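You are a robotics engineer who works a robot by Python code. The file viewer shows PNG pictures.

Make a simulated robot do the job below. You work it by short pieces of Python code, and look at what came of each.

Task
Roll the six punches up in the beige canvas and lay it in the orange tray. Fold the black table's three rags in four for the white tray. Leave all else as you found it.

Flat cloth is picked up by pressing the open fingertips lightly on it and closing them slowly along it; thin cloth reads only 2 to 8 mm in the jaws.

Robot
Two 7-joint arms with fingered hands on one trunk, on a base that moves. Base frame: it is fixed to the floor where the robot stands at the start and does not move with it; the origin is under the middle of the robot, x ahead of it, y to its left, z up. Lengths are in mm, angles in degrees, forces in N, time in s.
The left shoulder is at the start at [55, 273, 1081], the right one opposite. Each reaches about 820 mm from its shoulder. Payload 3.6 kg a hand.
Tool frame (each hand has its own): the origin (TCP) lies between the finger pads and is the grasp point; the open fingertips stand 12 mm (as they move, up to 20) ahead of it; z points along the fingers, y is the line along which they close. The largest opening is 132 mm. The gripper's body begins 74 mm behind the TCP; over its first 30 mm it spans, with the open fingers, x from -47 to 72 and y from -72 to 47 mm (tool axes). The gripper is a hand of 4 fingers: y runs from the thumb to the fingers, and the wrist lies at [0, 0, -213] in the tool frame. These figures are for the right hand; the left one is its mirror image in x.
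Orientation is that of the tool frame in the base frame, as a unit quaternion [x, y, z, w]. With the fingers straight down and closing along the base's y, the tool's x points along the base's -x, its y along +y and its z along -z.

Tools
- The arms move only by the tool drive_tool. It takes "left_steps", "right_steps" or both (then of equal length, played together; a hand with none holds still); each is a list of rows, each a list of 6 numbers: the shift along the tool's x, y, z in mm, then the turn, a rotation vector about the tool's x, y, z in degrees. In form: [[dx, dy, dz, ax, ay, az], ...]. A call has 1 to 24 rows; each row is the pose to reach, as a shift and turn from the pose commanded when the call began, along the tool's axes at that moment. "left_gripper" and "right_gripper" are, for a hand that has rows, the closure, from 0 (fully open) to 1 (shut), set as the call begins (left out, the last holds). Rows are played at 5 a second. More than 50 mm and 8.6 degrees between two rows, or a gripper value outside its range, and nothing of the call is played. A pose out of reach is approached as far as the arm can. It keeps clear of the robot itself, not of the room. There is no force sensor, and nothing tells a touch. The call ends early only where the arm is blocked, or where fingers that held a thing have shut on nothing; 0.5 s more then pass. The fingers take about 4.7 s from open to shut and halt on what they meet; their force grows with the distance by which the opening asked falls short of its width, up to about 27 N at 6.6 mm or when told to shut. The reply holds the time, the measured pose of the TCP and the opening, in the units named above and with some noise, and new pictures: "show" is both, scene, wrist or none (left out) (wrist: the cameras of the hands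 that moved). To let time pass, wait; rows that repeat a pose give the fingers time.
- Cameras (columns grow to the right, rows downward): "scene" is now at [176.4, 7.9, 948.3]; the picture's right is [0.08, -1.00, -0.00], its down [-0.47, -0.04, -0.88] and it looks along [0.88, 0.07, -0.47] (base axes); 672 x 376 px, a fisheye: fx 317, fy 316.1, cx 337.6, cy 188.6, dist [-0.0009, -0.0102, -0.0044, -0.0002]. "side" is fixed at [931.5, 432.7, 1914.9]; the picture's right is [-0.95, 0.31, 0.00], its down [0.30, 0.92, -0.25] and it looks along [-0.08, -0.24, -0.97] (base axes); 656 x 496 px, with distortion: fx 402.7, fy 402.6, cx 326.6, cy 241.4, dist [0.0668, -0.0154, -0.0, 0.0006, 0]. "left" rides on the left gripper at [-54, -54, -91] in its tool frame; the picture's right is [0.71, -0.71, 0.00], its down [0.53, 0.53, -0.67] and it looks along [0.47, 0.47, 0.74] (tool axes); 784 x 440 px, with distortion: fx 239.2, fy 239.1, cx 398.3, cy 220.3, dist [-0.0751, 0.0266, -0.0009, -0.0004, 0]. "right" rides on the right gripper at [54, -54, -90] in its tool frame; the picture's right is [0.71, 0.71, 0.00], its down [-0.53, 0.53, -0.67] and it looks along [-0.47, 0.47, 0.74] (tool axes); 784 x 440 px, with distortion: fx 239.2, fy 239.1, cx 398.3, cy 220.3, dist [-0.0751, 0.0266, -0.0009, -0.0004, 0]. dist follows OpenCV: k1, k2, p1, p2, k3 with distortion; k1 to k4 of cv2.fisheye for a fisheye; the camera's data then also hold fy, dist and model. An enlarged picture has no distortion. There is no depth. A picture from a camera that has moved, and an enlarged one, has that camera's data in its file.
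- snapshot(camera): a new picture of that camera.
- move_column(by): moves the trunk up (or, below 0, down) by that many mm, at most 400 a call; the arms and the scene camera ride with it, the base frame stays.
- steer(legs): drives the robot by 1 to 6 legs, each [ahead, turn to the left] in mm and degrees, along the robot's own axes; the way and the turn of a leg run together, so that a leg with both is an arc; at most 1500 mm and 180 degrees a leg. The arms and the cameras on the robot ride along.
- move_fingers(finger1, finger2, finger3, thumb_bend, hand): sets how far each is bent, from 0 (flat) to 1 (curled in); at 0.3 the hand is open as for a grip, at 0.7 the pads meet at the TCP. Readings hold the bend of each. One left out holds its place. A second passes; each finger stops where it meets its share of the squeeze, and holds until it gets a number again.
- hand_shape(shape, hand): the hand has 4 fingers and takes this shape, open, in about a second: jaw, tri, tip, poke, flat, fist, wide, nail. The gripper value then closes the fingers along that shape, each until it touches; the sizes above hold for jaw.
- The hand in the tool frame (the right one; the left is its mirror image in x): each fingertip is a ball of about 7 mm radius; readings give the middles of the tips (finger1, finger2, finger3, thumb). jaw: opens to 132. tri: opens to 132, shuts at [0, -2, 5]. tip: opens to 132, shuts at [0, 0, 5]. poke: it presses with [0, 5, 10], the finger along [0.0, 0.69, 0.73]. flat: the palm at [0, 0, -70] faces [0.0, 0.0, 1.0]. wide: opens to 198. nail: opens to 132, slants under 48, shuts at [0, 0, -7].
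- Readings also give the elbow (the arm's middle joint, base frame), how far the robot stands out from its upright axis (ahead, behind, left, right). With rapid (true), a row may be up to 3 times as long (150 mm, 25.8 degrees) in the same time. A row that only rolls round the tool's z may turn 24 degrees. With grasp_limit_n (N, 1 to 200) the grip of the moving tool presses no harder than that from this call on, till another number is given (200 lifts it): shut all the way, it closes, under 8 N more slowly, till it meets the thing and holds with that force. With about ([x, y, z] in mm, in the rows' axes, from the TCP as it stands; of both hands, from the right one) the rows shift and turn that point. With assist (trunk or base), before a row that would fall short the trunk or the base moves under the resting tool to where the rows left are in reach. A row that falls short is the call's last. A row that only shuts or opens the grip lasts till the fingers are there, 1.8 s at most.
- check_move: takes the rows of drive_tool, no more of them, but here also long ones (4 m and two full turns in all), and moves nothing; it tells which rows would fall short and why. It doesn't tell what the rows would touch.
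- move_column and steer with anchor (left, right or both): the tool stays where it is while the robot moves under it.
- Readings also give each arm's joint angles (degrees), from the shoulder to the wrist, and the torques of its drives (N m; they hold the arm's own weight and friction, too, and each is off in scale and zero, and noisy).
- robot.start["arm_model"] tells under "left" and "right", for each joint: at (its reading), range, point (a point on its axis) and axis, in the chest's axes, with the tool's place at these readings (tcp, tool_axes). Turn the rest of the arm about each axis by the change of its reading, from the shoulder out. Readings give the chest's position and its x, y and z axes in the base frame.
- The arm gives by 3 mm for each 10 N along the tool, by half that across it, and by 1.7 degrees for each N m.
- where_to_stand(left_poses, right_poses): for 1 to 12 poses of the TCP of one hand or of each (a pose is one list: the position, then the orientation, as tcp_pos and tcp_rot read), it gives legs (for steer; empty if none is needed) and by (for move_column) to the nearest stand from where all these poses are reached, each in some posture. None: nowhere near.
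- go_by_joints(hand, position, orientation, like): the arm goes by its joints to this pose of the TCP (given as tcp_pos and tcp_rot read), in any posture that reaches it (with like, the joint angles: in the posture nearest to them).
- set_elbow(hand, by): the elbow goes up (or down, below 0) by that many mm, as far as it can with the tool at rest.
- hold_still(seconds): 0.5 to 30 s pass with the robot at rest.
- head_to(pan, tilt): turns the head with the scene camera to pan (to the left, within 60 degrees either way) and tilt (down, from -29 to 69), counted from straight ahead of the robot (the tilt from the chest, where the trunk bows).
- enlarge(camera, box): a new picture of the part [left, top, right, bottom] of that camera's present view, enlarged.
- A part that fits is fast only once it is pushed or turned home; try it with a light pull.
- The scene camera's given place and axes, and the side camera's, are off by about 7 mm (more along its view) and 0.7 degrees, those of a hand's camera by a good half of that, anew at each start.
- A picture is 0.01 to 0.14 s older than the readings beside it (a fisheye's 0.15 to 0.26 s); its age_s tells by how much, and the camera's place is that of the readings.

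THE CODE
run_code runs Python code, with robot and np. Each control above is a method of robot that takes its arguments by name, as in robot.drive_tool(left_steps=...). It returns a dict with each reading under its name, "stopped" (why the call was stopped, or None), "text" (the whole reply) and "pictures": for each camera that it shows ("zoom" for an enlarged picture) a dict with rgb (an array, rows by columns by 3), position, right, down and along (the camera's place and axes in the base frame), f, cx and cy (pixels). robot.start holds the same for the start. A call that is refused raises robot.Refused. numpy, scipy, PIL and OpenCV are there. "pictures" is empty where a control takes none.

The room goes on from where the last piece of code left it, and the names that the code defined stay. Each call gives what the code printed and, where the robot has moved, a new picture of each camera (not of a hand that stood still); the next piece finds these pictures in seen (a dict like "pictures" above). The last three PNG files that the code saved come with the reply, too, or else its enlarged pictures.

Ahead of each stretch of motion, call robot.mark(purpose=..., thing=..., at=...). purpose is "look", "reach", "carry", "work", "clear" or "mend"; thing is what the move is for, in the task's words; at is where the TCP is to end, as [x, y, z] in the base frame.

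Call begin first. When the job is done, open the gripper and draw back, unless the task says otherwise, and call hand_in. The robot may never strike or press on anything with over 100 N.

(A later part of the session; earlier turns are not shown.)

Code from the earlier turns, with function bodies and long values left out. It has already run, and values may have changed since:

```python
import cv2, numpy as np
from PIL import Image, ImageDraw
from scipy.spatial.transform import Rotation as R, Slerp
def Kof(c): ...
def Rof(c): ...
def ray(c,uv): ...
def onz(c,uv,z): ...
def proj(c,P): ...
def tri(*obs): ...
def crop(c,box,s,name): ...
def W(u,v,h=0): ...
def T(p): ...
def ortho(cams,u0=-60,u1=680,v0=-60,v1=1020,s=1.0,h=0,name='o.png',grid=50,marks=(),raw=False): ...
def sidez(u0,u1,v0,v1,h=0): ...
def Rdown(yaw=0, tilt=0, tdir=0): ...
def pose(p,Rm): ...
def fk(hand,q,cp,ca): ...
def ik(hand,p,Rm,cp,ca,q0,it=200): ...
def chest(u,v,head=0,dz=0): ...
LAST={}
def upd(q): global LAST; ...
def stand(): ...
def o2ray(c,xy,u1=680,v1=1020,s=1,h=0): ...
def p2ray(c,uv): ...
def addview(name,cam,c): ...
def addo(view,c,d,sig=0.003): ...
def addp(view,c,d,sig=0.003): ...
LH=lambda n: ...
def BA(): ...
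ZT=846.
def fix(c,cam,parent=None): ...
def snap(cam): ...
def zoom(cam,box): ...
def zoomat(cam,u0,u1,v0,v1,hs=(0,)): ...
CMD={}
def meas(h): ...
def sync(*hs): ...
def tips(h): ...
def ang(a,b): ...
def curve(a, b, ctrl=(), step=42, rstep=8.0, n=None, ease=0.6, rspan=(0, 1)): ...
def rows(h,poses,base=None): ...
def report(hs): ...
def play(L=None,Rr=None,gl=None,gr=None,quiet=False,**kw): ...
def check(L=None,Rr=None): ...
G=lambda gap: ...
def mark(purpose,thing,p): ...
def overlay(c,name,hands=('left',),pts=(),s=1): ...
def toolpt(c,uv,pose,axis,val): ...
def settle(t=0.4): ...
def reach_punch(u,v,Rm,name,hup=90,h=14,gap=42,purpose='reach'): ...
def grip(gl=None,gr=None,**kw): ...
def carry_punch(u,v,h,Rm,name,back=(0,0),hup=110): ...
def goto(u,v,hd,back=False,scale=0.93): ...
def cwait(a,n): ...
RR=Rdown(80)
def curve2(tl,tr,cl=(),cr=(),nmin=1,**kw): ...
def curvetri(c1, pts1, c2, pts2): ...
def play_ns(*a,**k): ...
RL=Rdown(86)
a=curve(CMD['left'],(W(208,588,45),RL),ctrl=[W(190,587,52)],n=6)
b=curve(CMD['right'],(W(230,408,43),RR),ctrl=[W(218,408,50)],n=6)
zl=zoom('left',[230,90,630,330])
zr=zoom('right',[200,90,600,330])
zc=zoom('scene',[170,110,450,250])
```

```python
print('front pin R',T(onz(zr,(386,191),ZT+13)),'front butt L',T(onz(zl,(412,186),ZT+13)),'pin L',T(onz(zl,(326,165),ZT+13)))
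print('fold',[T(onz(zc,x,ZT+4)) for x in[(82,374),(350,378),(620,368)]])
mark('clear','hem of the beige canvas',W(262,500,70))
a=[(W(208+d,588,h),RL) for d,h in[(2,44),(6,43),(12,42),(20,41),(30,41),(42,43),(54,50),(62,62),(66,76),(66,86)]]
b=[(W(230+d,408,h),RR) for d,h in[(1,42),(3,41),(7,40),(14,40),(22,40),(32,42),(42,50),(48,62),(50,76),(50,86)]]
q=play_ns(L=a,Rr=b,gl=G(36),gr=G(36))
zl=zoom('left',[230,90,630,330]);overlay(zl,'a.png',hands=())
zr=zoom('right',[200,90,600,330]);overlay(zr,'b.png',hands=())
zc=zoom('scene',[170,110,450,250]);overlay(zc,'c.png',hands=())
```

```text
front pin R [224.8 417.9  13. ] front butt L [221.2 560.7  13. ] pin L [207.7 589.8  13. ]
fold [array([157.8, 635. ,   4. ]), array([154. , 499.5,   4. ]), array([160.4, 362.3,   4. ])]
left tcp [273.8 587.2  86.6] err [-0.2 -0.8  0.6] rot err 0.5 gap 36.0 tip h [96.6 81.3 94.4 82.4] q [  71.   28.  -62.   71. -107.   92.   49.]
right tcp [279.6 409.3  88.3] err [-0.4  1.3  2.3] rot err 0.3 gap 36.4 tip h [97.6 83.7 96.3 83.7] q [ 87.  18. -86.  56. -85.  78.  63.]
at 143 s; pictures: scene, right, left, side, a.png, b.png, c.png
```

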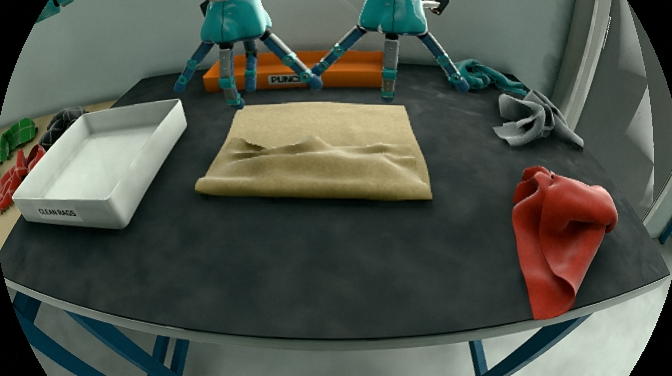

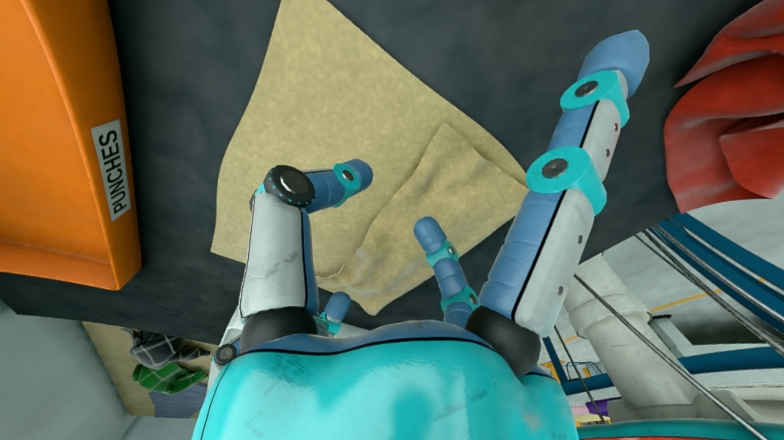

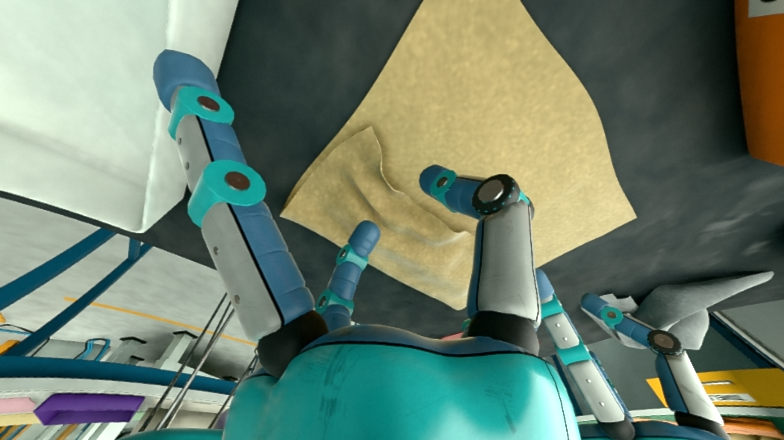

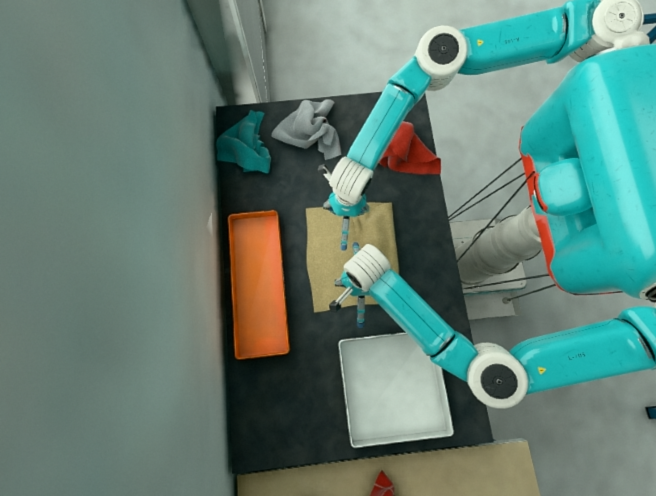

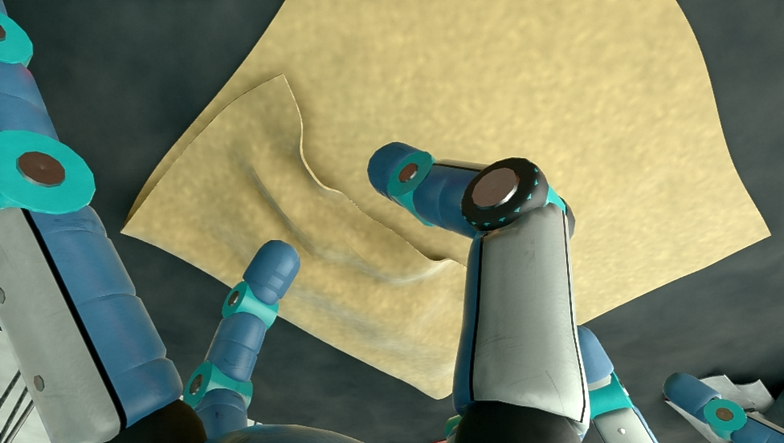

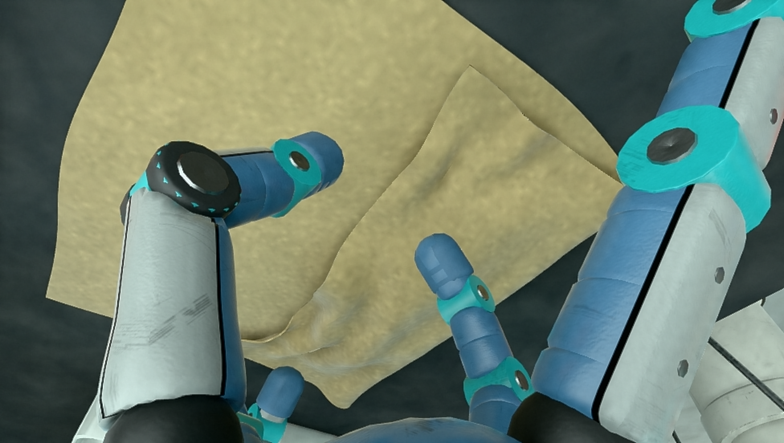

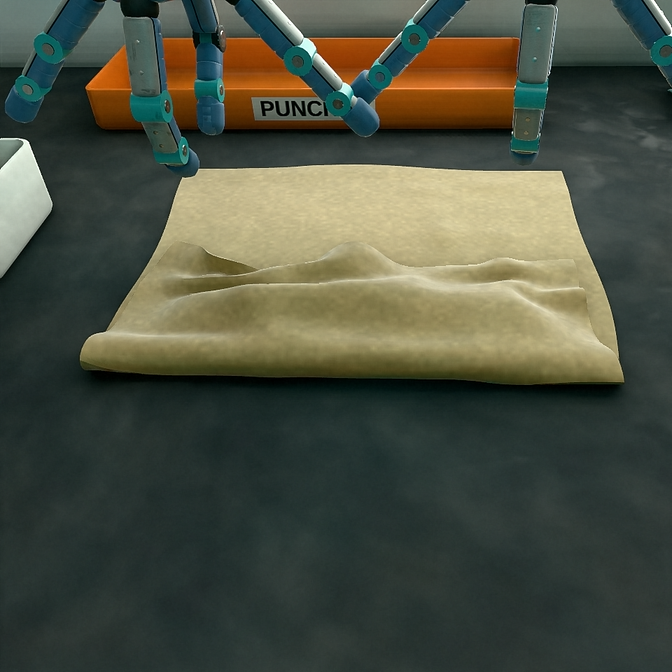

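```python
print('hem',[T(onz(zl,x,ZT+9))[:2] for x in[(284,74),(305,160),(340,192),(400,238),(460,263)]],[T(onz(zr,x,ZT+9))[:2] for x in[(469,66),(420,150),(350,235),(290,325)]])
print('fold',[T(onz(zc,x,ZT+6))[:2] for x in[(82,368),(250,375),(350,376),(450,378),(622,380)]])
mark('reach','packet of punches in the canvas',W(197,503,20))
q=upd(robot.hand_shape(shape='jaw',hand='left'))
RL=Rdown(45)
RP=Rdown(45,30,90)
a=curve(CMD['left'],(W(196,503,60),RL),ctrl=[W(250,590,110),W(196,520,100)],n=11)
b=curve(CMD['right'],(W(240,285,130),RP),ctrl=[W(275,330,125)],n=9)
check(L=a,Rr=b)
q=play(L=a,Rr=b)
zl=zoom('left',[150,40,650,330]);overlay(zl,'a.png',hands=())
zr=zoom('right',[200,40,600,330]);overlay(zr,'b.png',hands=())
```

```text
hem [array([273.9, 611.9]), array([248.2, 580.8]), array([245.3, 556.4]), array([243.8, 511.4]), array([253.2, 471.1])] [array([263.3, 375.5]), array([255.9, 417.2]), array([255. , 480.8]), array([245.7, 573.4])]
fold [array([160.1, 635.2]), array([154.4, 549.3]), array([153.3, 499.3]), array([151.6, 449.4]), array([149.5, 364.2])]
every row is in reach
left fingertips at the last pose, as now bent (base frame): [[775.0, 299.0, 901.0], [675.0, 320.0, 900.0], [656.0, 222.0, 898.0], [753.0, 199.0, 900.0]]
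right fingertips at the last pose, as now bent (base frame): [[633.0, -10.0, 953.0], [699.0, 59.0, 983.0], [790.0, 78.0, 1020.0], [727.0, 22.0, 965.0]]
left tcp [195.6 502.6  60.1] err [-0.4 -0.4  0.1] rot err 0.3 gap 132.0 tip h [55.1 54.2 52.1 55.4] q [  71.   22.  -68.   82. -108.   89.   26.]
right tcp [239.9 285.9 133. ] err [-0.1  0.9  3. ] rot err 0.3 gap 36.4 tip h [107.3 137.6 173.5 120. ] q [ 72.  56. -72.  89. -70.  62.  84.]
at 147 s; pictures: scene, right, left, side, a.png, b.png
```

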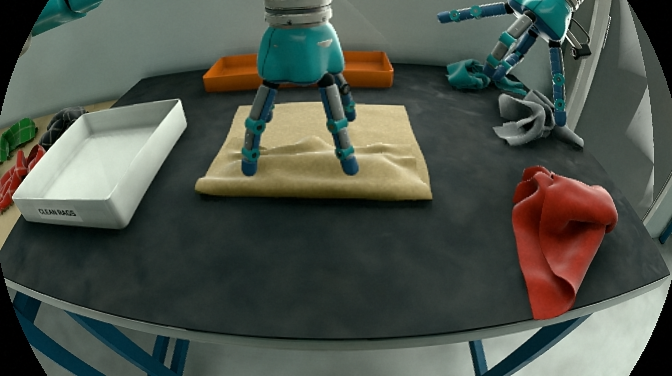

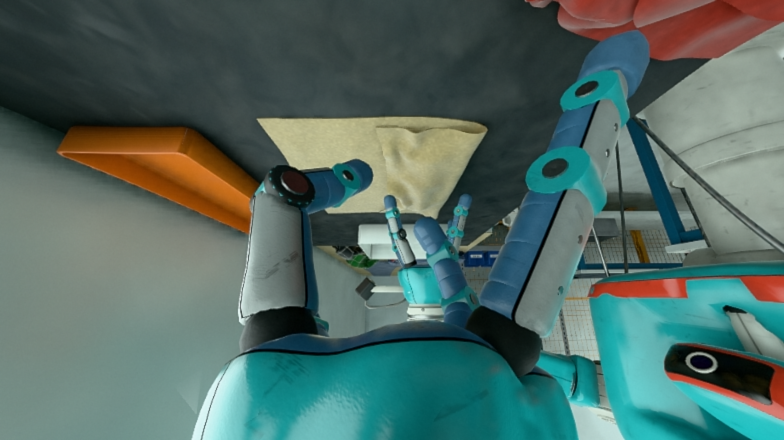

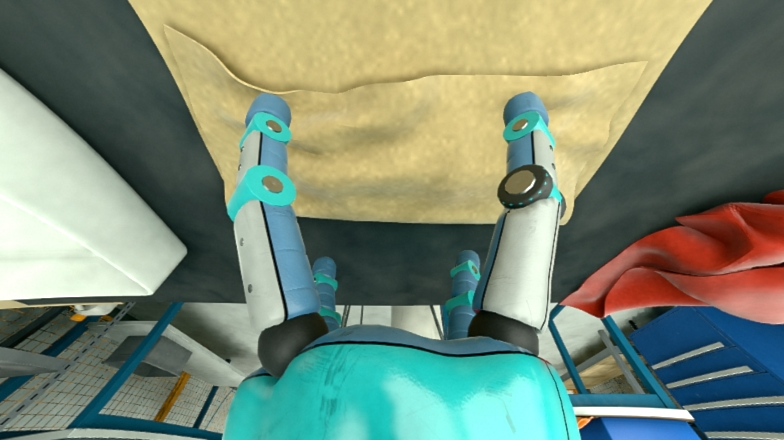

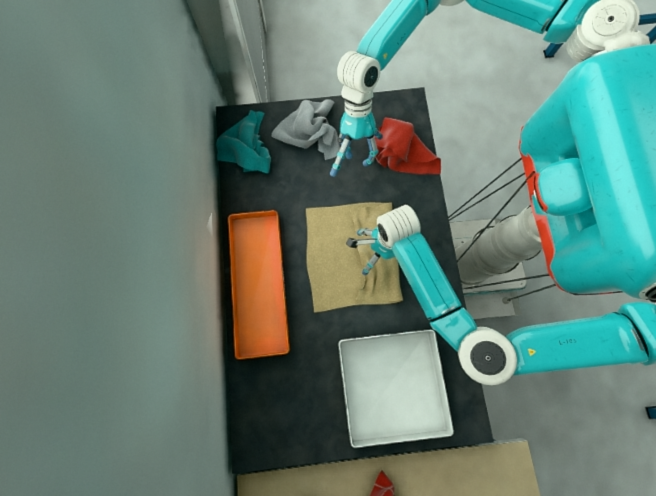

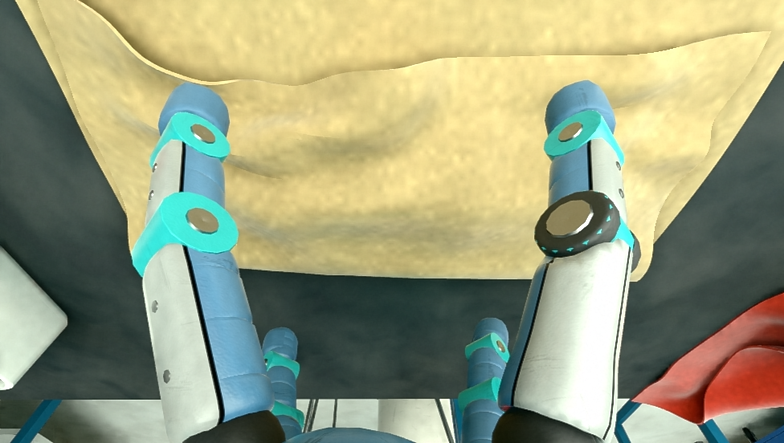

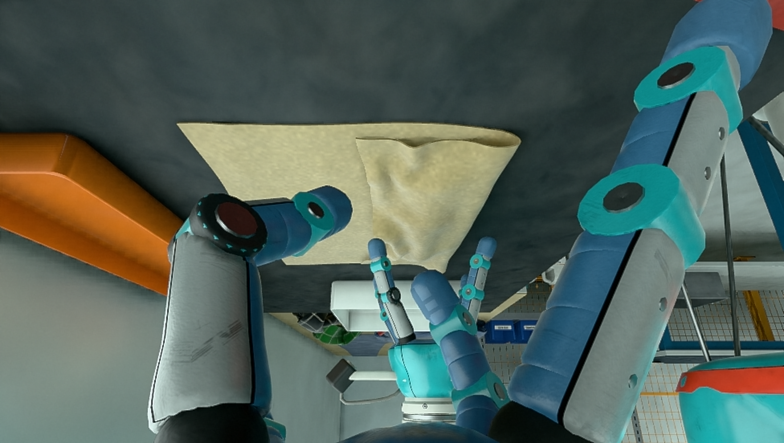

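```python
def views(boxc=(170,110,450,250)):
    global zl,zr,zc
    zl=zoom('left',[150,60,650,330]);overlay(zl,'a.png',hands=())
    zr=zoom('right',[280,95,520,245]);Image.fromarray(zr['rgb'][::-1,::-1]).save('b.png')
    zc=zoom('scene',boxc);overlay(zc,'c.png',hands=())
q=play(L=[(W(193,503,h),RL) for h in (46,32,23,19.5)])
mark('work','gather the punches in the canvas',W(170,503,20))
a=[(W(193-23*(i+1)/14,503,19.5),RL) for i in range(14)]+[(W(170,503,19.5),RL)]*2
q=play_ns(L=a,gl=G(54),grasp_limit_n=200)
print(LAST['left_fingertips'],LAST['left_bend'])
views()
```

```text
left tcp [192.7 502.6  19.1] err [-0.3 -0.4 -0.4] rot err 0.2 gap 132.0 tip h [14.1 13.2 11.9 14.4] q [  68.   20.  -71.   79. -111.   85.   26.]
left tcp [171.5 503.1  20.5] err [1.5 0.1 1. ] rot err 0.5 gap 47.6 tip h [16.2 15.2 15.8 15.7] q [  66.   22.  -71.   85. -113.   87.   30.]
[[-28.1, 0.1, 4.5], [0.4, 28.1, 5.2], [24.9, -0.3, 4.5], [-0.8, -34.2, 4.9]] [0.56, 0.57, 0.59, 0.54]
at 152 s; pictures: scene, left, side, a.png, b.png, c.png
```

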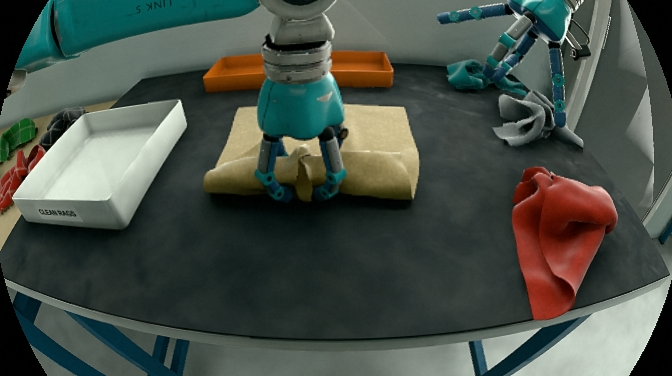

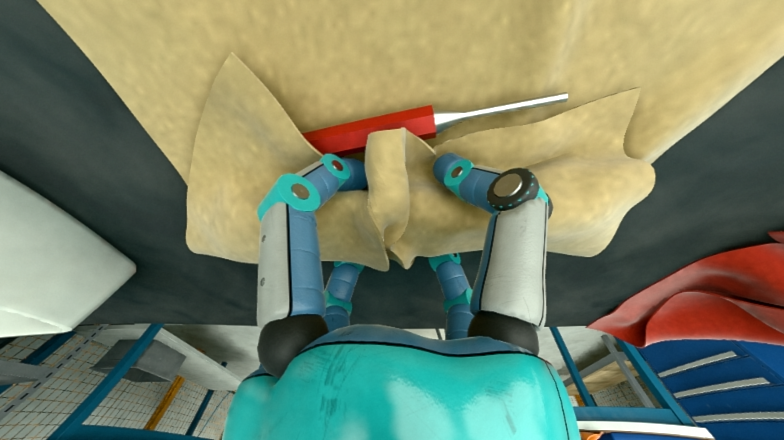

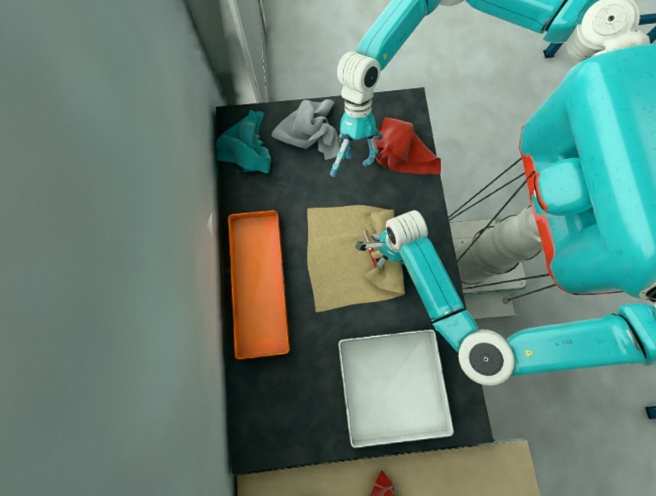

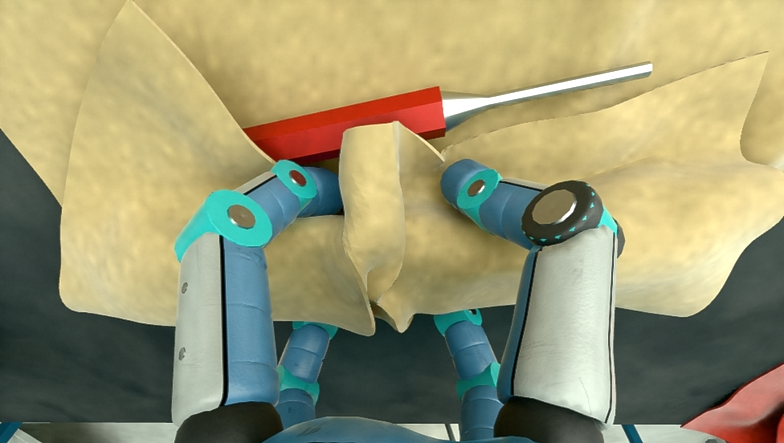

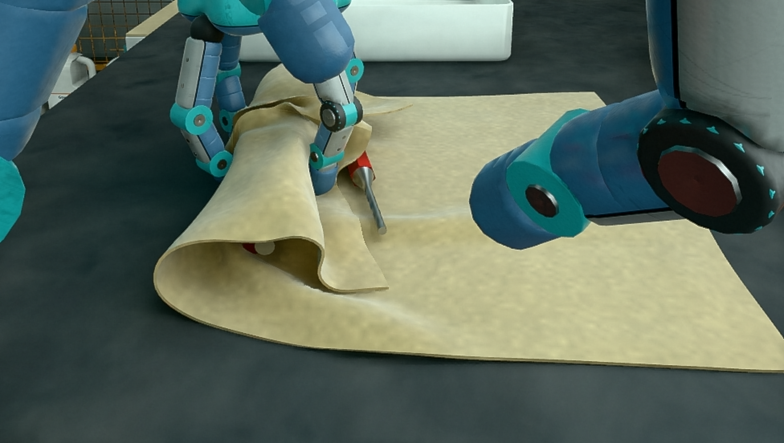

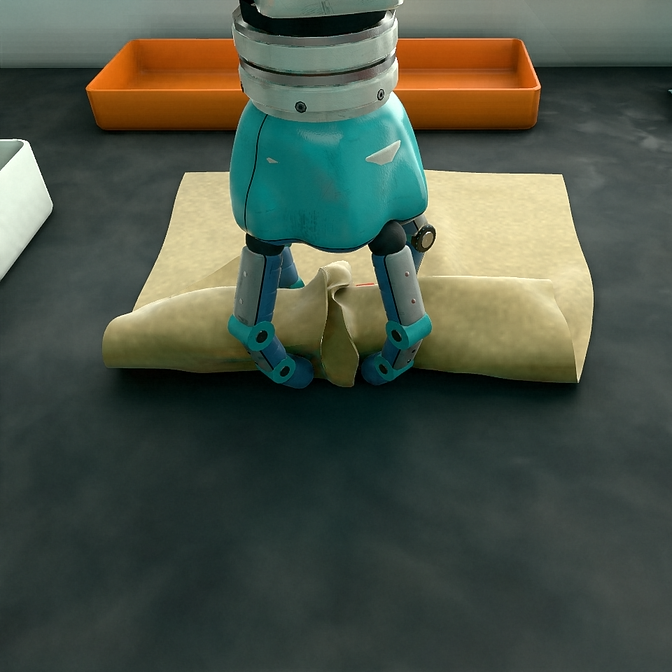

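```python
mark('clear','packet of punches in the canvas',W(215,560,110))
q=play_ns(L=[CMD['left']],gl=G(70))
pa=[(W(170,503,h),RL) for h in (25,34,48,66)]
pa+=curve(pa[-1],(W(215,575,120),Rdown(70)),ctrl=[W(170,503,115)],ease=0.3)
q=play_ns(L=pa)
views()
```

```text
left tcp [169.6 503.   19.5] err [-0.4 -0.   0. ] rot err 0.4 gap 70.0 tip h [14.3 14.4 14.4 14.5] q [  66.   22.  -71.   85. -112.   87.   30.]
left tcp [213.8 574.6 119.9] err [-1.2 -0.4 -0.1] rot err 0.2 gap 69.6 tip h [115.2 114.7 115.3 114.9] q [  70.   34.  -61.   89. -104.   96.   46.]
at 155 s; pictures: scene, left, side, a.png, b.png, c.png
```

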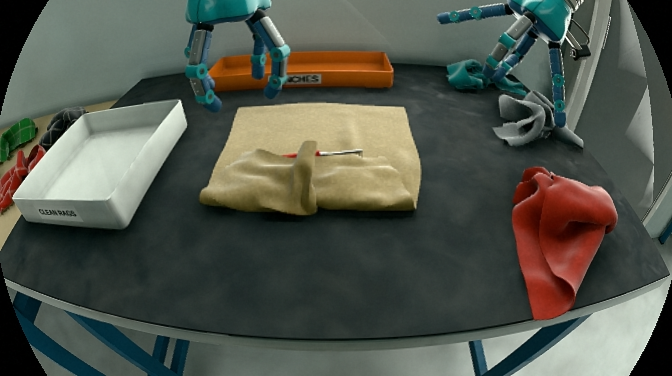

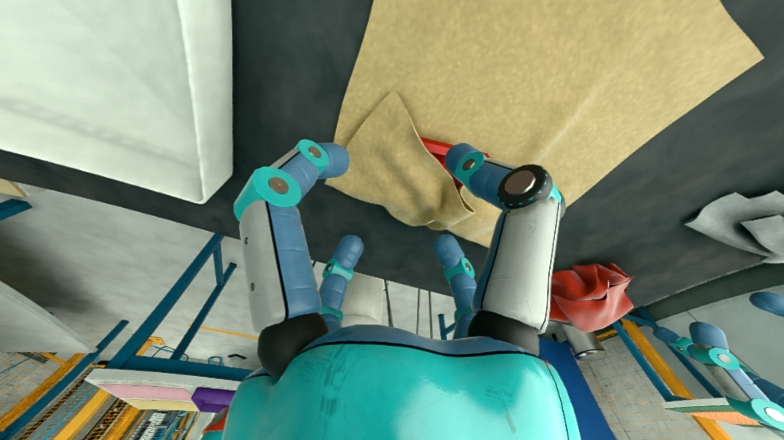

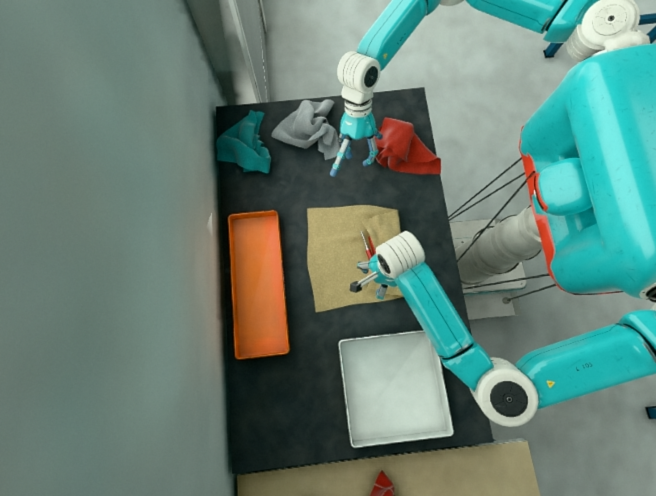

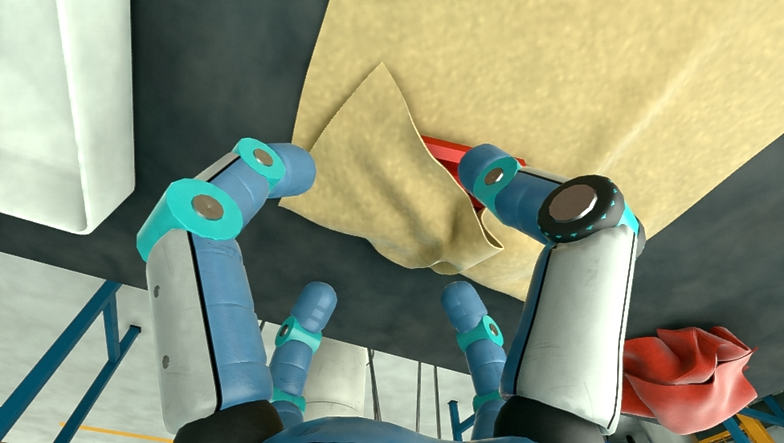

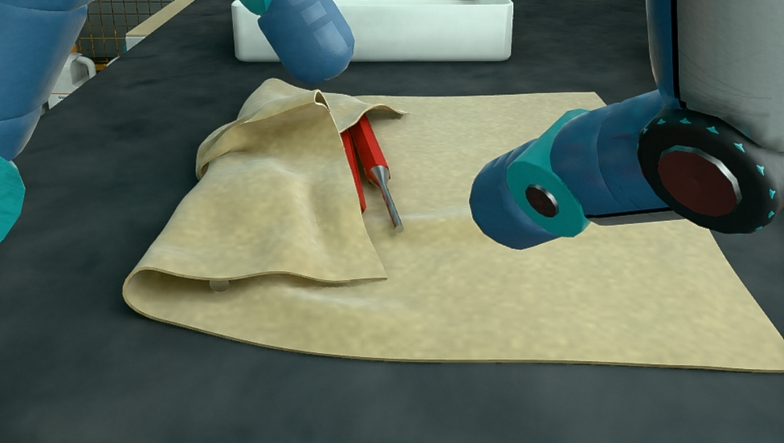

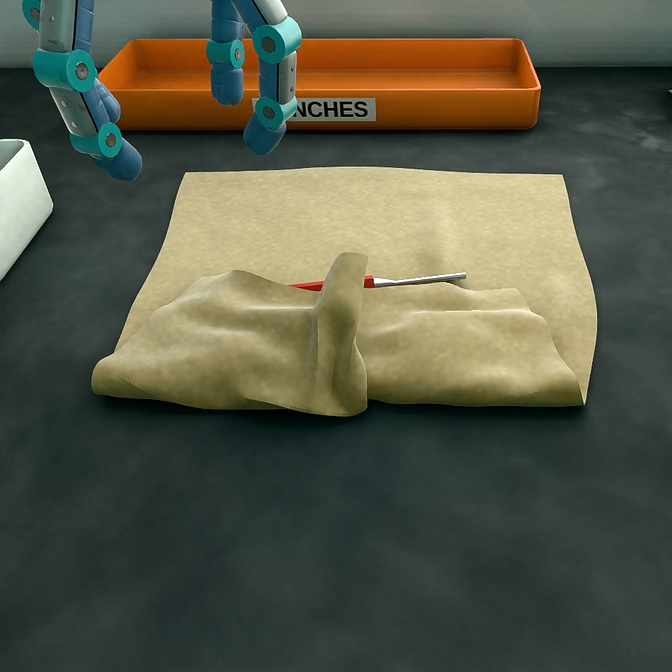

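```python
mark('reach','far edge of the beige canvas',W(358,500,16))
q=upd(robot.hand_shape(shape='tip',hand='left'))
q=upd(robot.steer(legs=[[70,0]]));sync();print(stand());report(['left','right'])
cs=snap('scene')
_=ortho(cs,90,480,300,700,s=2.4,h=2,name='a.png',grid=20)
RL=Rdown(82,4,0);RR=Rdown(82,4,0)
check(L=[(W(356,598,14),RL),(W(430,598,30),Rdown(82,18,0))],Rr=[(W(356,404,14),RR),(W(430,404,30),Rdown(82,18,0))])
```

```text
(np.float64(-194.31373061772635), np.float64(465.7409409676389), -0.5)
left tcp [281.4 573.9 120.6] err [0. 0. 0.] rot err 0.0 gap 131.2 tip h [130.7 115.6 130.4 115.6] q [  71.   33.  -61.   89. -104.   96.   46.]
right tcp [306.5 284.9 132.9] err [0. 0. 0.] rot err 0.0 gap 36.4 tip h [107.  137.5 173.6 119.9] q [ 72.  56. -72.  89. -70.  62.  84.]
every row is in reach
left fingertips at the last pose, as now bent (base frame): [[993.0, 396.0, 889.0], [900.0, 328.0, 848.0], [929.0, 214.0, 881.0], [1029.0, 280.0, 893.0]]
right fingertips at the last pose, as now bent (base frame): [[889.0, 25.0, 880.0], [903.0, 123.0, 863.0], [953.0, 206.0, 888.0], [947.0, 106.0, 879.0]]
at 158 s; pictures: scene, right, left, side, a.png
```

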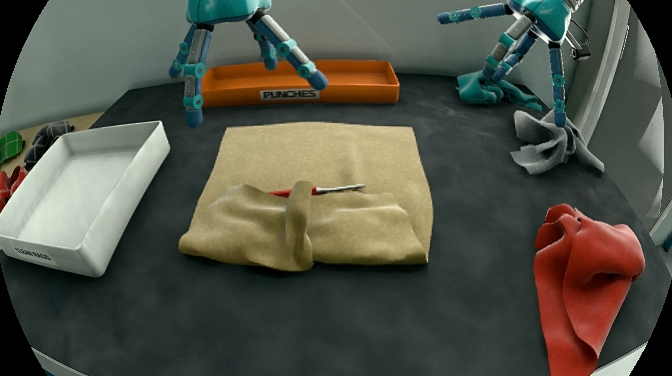

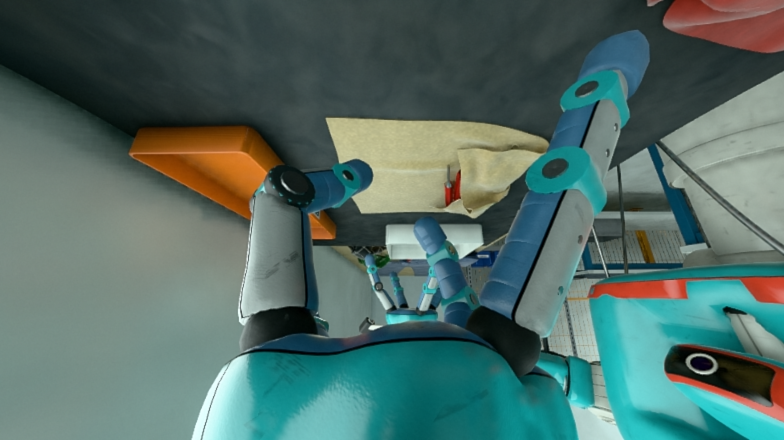

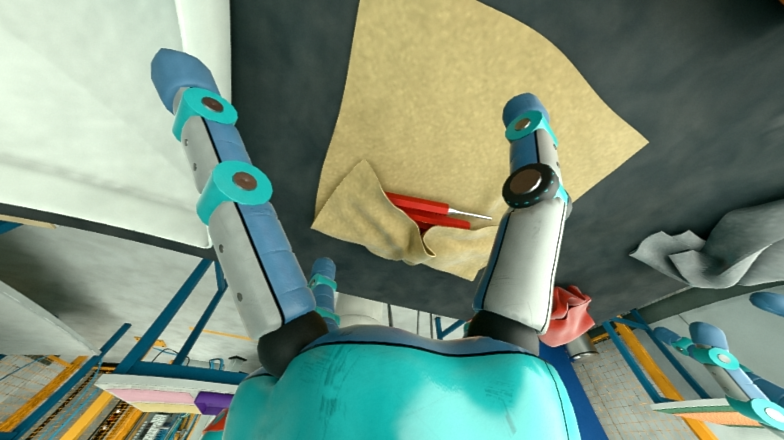

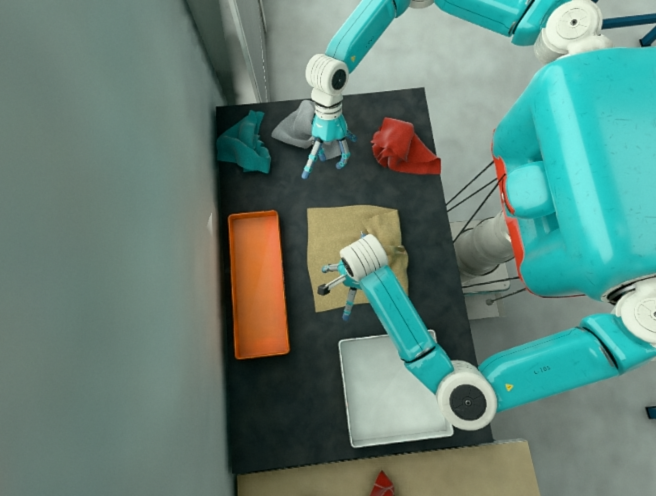

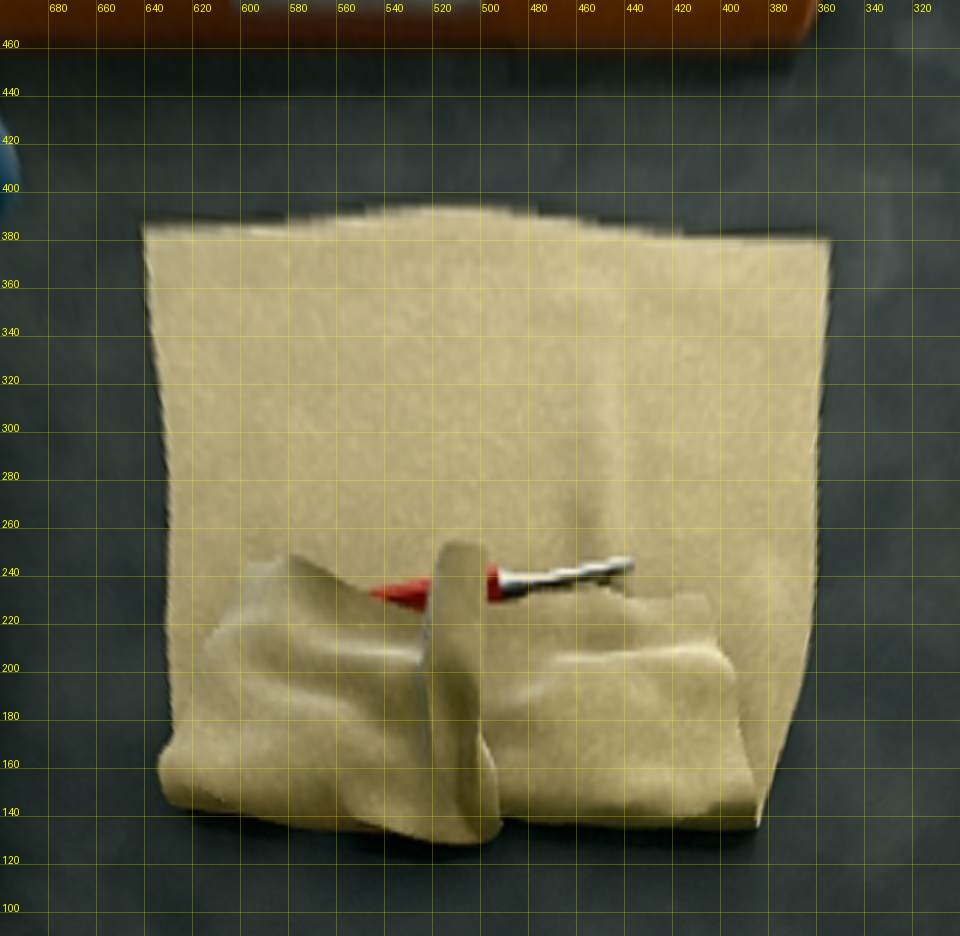

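```python
RL=Rdown(82);RR=Rdown(82)
a,b=curve2((W(351,597,30),RL),(W(348,402,30),RR),cl=[W(351,597,120),W(351,597,60)],cr=[W(340,380,150),W(348,402,90)],rspan=(0,0.8),nmin=13,ease=1.5)
check(L=a,Rr=b)
q=play(L=a,Rr=b,gl=G(56),gr=G(56))
print(T(tips('left')),T(tips('right')))
cl=snap('left');cr=snap('right')
_=ortho(cl,300,420,540,680,s=4,h=6,name='a.png',grid=10,marks=T(tips('left')))
_=ortho(cr,300,420,330,470,s=4,h=5,name='b.png',grid=10,marks=T(tips('right')))
```

```text
every row is in reach
left fingertips at the last pose, as now bent (base frame): [[919.0, 411.0, 886.0], [817.0, 344.0, 870.0], [853.0, 229.0, 886.0], [954.0, 295.0, 871.0]]
right fingertips at the last pose, as now bent (base frame): [[810.0, 39.0, 885.0], [819.0, 138.0, 871.0], [876.0, 220.0, 885.0], [867.0, 121.0, 871.0]]
left tcp [351.1 596.8  29.6] err [ 0.1 -0.2 -0.4] rot err 0.3 gap 55.2 tip h [36.5 24.5 37.6 24.6] q [  68.   26.  -64.   63. -109.   85.   40.]
right tcp [348.8 401.7  29.3] err [ 0.8 -0.3 -0.7] rot err 0.2 gap 56.0 tip h [38.1 24.6 37.8 23.9] q [ 82.  15. -88.  50. -87.  73.  58.]
[[364.7 688.1  36.5]
 [317.8 601.6  24.5]
 [337.7 502.7  37.6]
 [385.8 591.9  24.6]] [[335.7 306.9  38.1]
 [314.1 406.3  24.6]
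 [362.3 496.3  37.8]
 [382.1 396.9  23.9]]
at 161 s; pictures: scene, right, left, side, a.png, b.png
```

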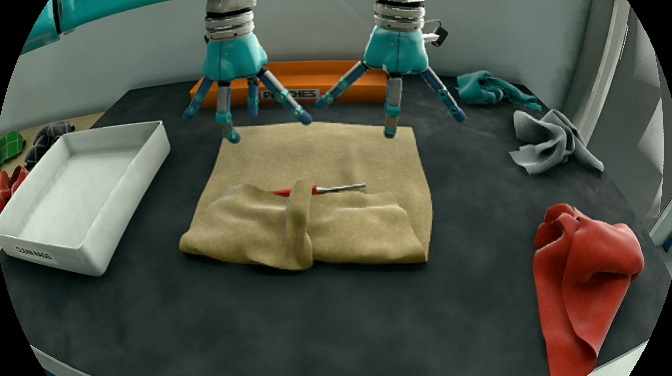

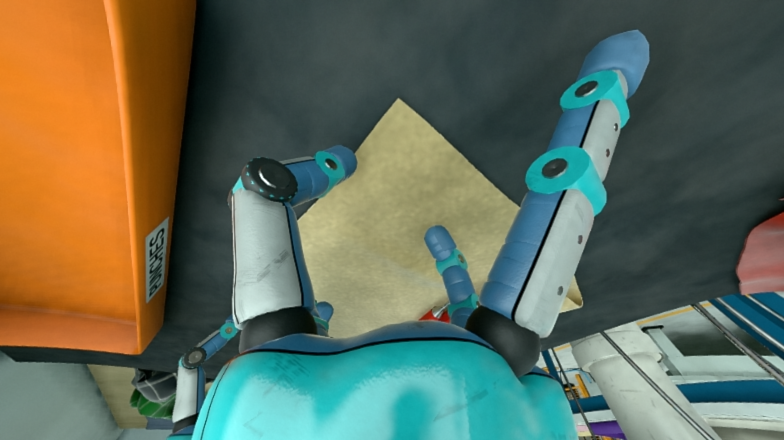

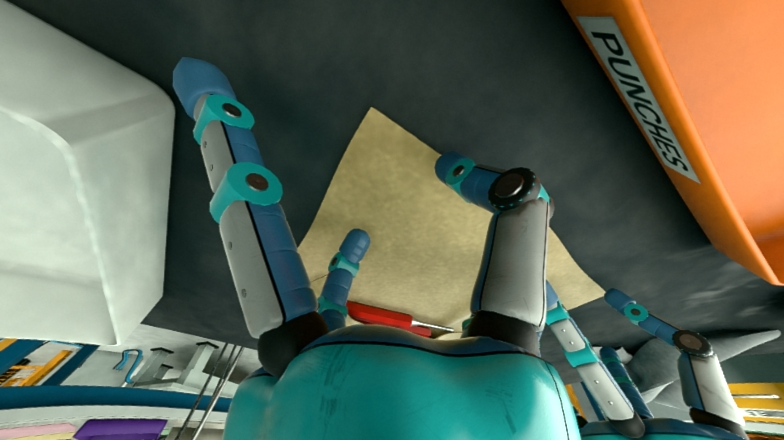

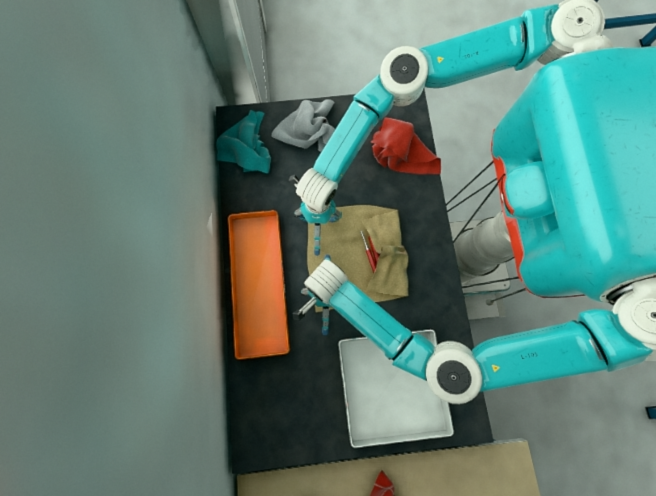

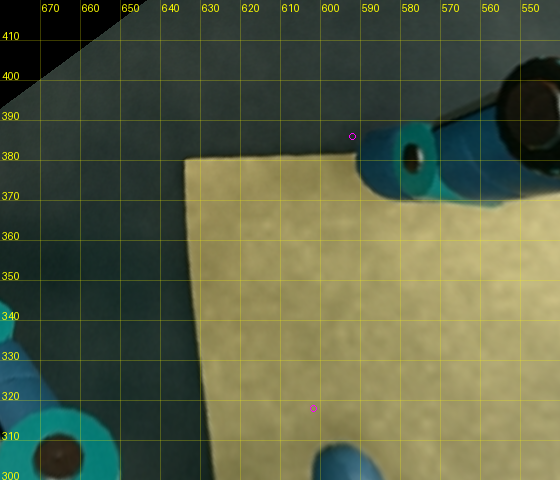

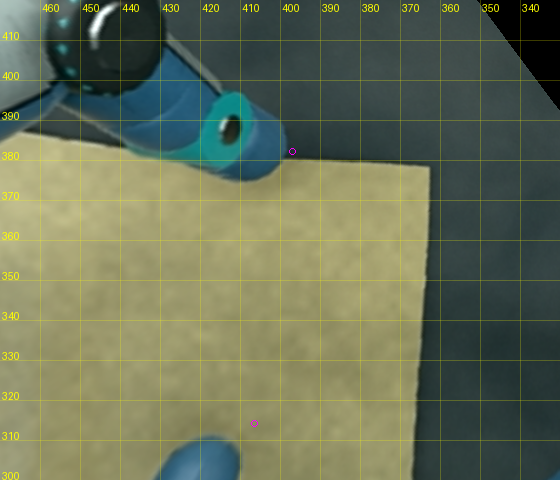

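```python
q=play(L=[(W(351,597,h),RL) for h in (23,17,13.7,13.7)],Rr=[(W(348,402,h),RR) for h in (22,16,12.5,12.5)])
print(LAST['left_joint torques'],LAST['right_joint torques'])
a=[(W(351-2.6*min(i+1,6),597+0.37*min(i+1,6),13.7),RL) for i in range(11)]
b=[(W(348-2.6*min(i+1,6),402+0.37*min(i+1,6),12.5),RR) for i in range(11)]
q=play_ns(L=a,Rr=b,gl=1,gr=1)
print(LAST['left_fingertips'],LAST['right_fingertips'])
zl=zoom('left',[230,90,570,290]);overlay(zl,'a.png',hands=())
zr=zoom('right',[230,90,570,290]);overlay(zr,'b.png',hands=())
zc=zoom('scene',[170,80,470,200]);overlay(zc,'c.png',hands=())
```

```text
left tcp [351.3 596.9  17. ] err [ 0.3 -0.1  3.3] rot err 0.3 gap 56.0 tip h [23.9 11.9 26.1 12. ] q [  67.   25.  -65.   61. -109.   84.   39.]
right tcp [348.4 402.7  15.9] err [0.4 0.7 3.4] rot err 0.3 gap 57.2 tip h [24.5 11.2 24.6 10.5] q [ 81.  14. -88.  48. -88.  72.  57.]
[16.05, 3.4, 3.86, 0.93, 0.0, -0.31, 0.11] [12.82, 3.09, 1.68, -0.89, -0.01, -0.44, 0.17]
left tcp [336.2 598.8  14.8] err [ 0.8 -0.4  1.1] rot err 0.2 gap 12.0 tip h [17.  13.7 19.2 13.3] q [  65.   27.  -65.   67. -110.   84.   43.]
right tcp [336.5 404.2  17.7] err [ 4.1 -0.   5.2] rot err 0.6 gap 11.2 tip h [26.1 12.9 26.6 11.3] q [ 81.  16. -89.  55. -89.  71.  62.]
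[[-88.2, 0.2, -2.2], [0.8, 13.4, 1.1], [92.2, 0.4, -4.4], [0.1, 0.5, 1.5]] [[95.7, -0.3, -9.0], [1.0, 19.8, 4.6], [-95.5, -0.1, -8.3], [0.1, -7.8, 6.5]]
at 165 s; pictures: scene, right, left, side, a.png, b.png, c.png
```

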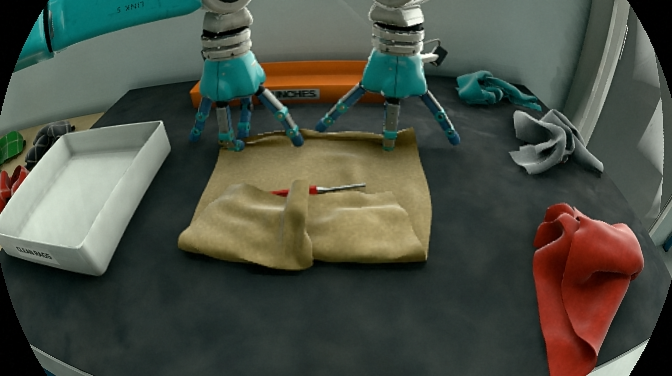

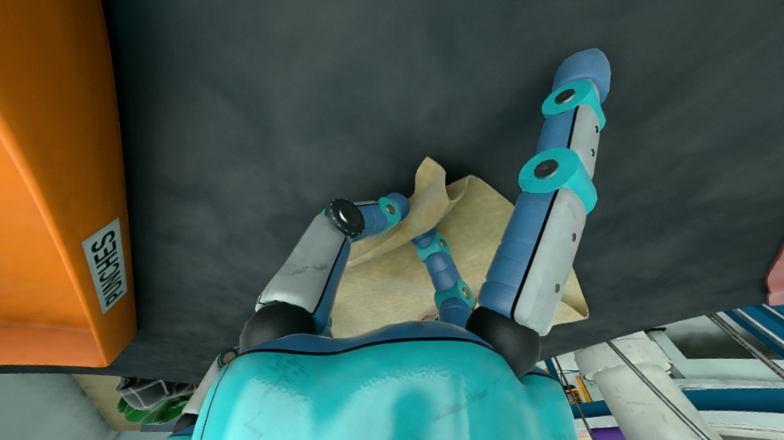

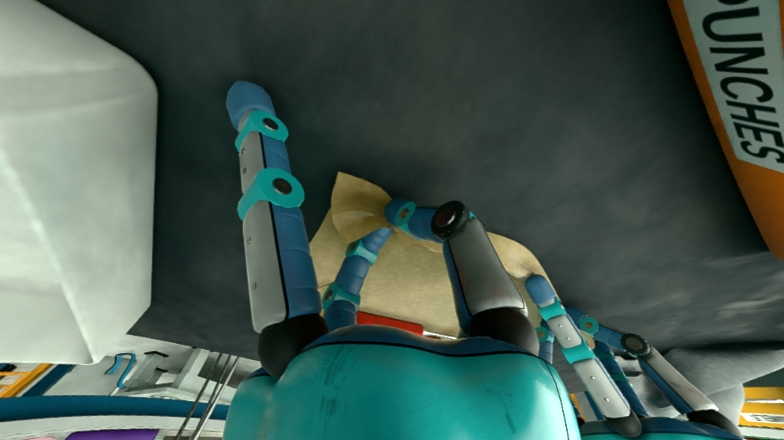

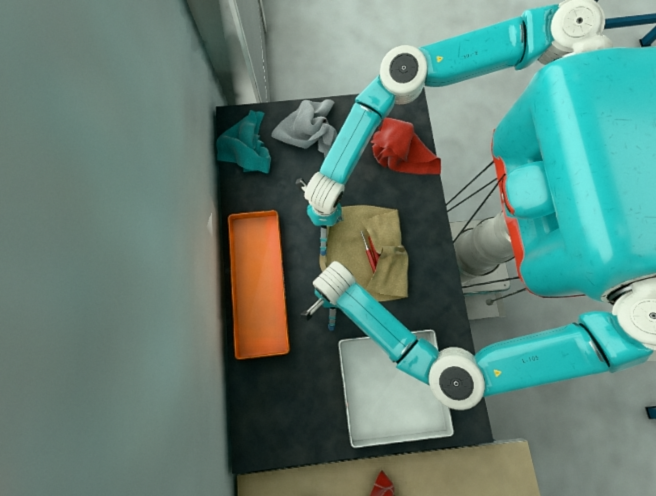

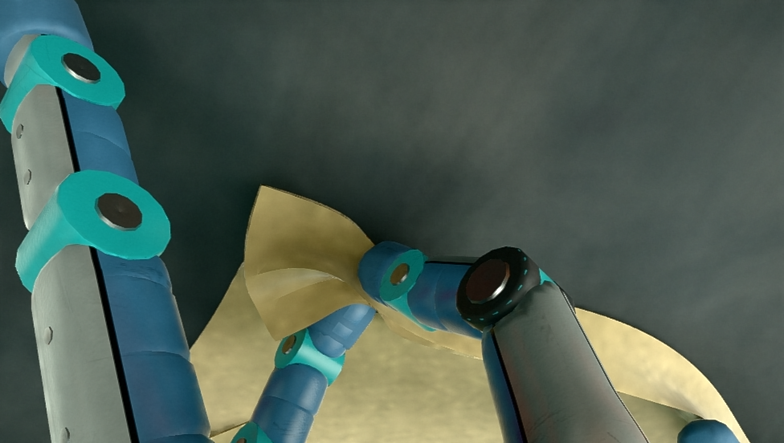

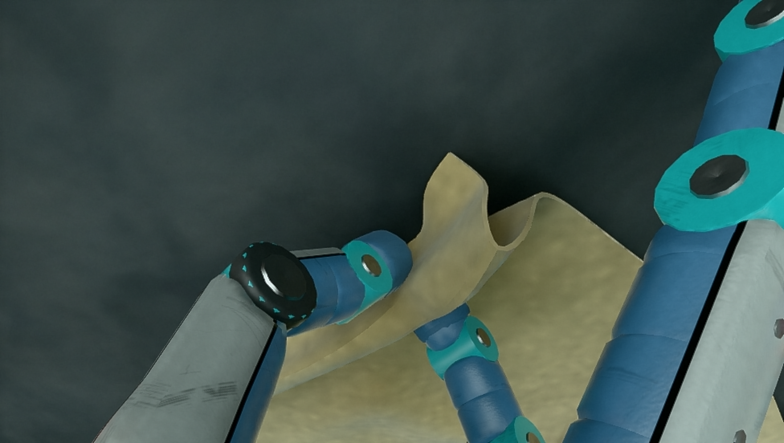

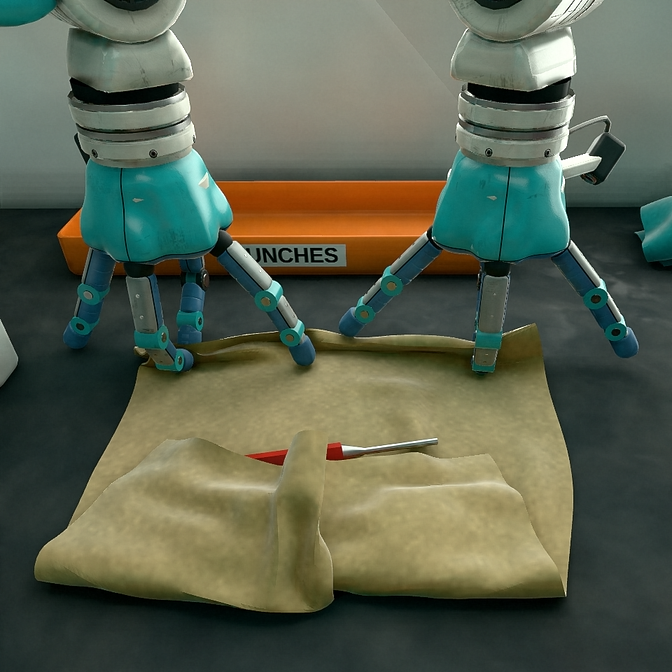

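```python
def spline(pts,step=30,rstep=8,n=None):
    # smooth path through poses (first is the start); returns poses without the first
    from scipy.interpolate import PchipInterpolator,CubicSpline
    P=np.array([p for p,_ in pts],float);Rs=R.concatenate([r for _,r in pts])
    d=np.maximum(np.linalg.norm(np.diff(P,axis=0),axis=1)/step,[ang(pts[i][1],pts[i+1][1])/rstep for i in range(len(pts)-1)])
    s=np.r_[0,np.cumsum(np.maximum(d,0.3))];N=n or int(np.ceil(s[-1]*1.15))
    f=PchipInterpolator(s,T(P));sl=Slerp(s,Rs);x=np.arange(1,N+1)/N;x=x-0.1/(2*np.pi)*np.sin(2*np.pi*x)
    return [(W(*f(t)),sl(min(t,s[-1]))) for t in x*s[-1]]
mark('work','slide the beige canvas back',W(424,500,28))
a=[(W(335.4,599,17),RL),(W(335.4,599,20),RL),(W(335.4,599,22),RL),(W(336,599,23),RL)]
b=[(W(334,404,17),RR),(W(334,404,20),RR),(W(334,404,22),RR),(W(335,404,23),RR)]
a+=curve(a[-1],(W(424,599,28),Rdown(82,15,0)),n=9);b+=curve(b[-1],(W(424,404,28),Rdown(82,15,0)),n=9)
check(L=a,Rr=b)
q=play_ns(L=a,Rr=b)
print(LAST['left_fingertips'],LAST['right_fingertips'])
_=ortho(snap('scene'),150,480,300,700,s=2.4,h=6,name='a.png',grid=20)
```

```text
every row is in reach
left fingertips at the last pose, as now bent (base frame): [[986.0, 383.0, 875.0], [946.0, 311.0, 868.0], [933.0, 233.0, 868.0], [958.0, 306.0, 872.0]]
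right fingertips at the last pose, as now bent (base frame): [[887.0, 32.0, 874.0], [905.0, 121.0, 867.0], [947.0, 200.0, 880.0], [917.0, 116.0, 870.0]]
left tcp [423.5 597.8  27.9] err [-0.5 -1.2 -0.1] rot err 0.2 gap 11.6 tip h [29.8 22.9 21.3 26.4] q [  70.   23.  -66.   54. -118.   71.   38.]
right tcp [422.6 404.7  27.7] err [-1.4  0.7 -0.3] rot err 0.5 gap 8.4 tip h [20.3 20.9 27.3 24. ] q [ 82.   8. -89.  35. -94.  62.  54.]
[[-81.5, -0.1, 0.9], [0.0, 12.5, 1.9], [76.0, 0.7, 4.0], [-0.5, 0.2, 1.5]] [[74.8, 0.1, 4.8], [0.5, 14.6, 3.3], [-76.6, -0.2, 3.3], [0.8, 2.4, 3.2]]
at 169 s; pictures: scene, right, left, side, a.png
```

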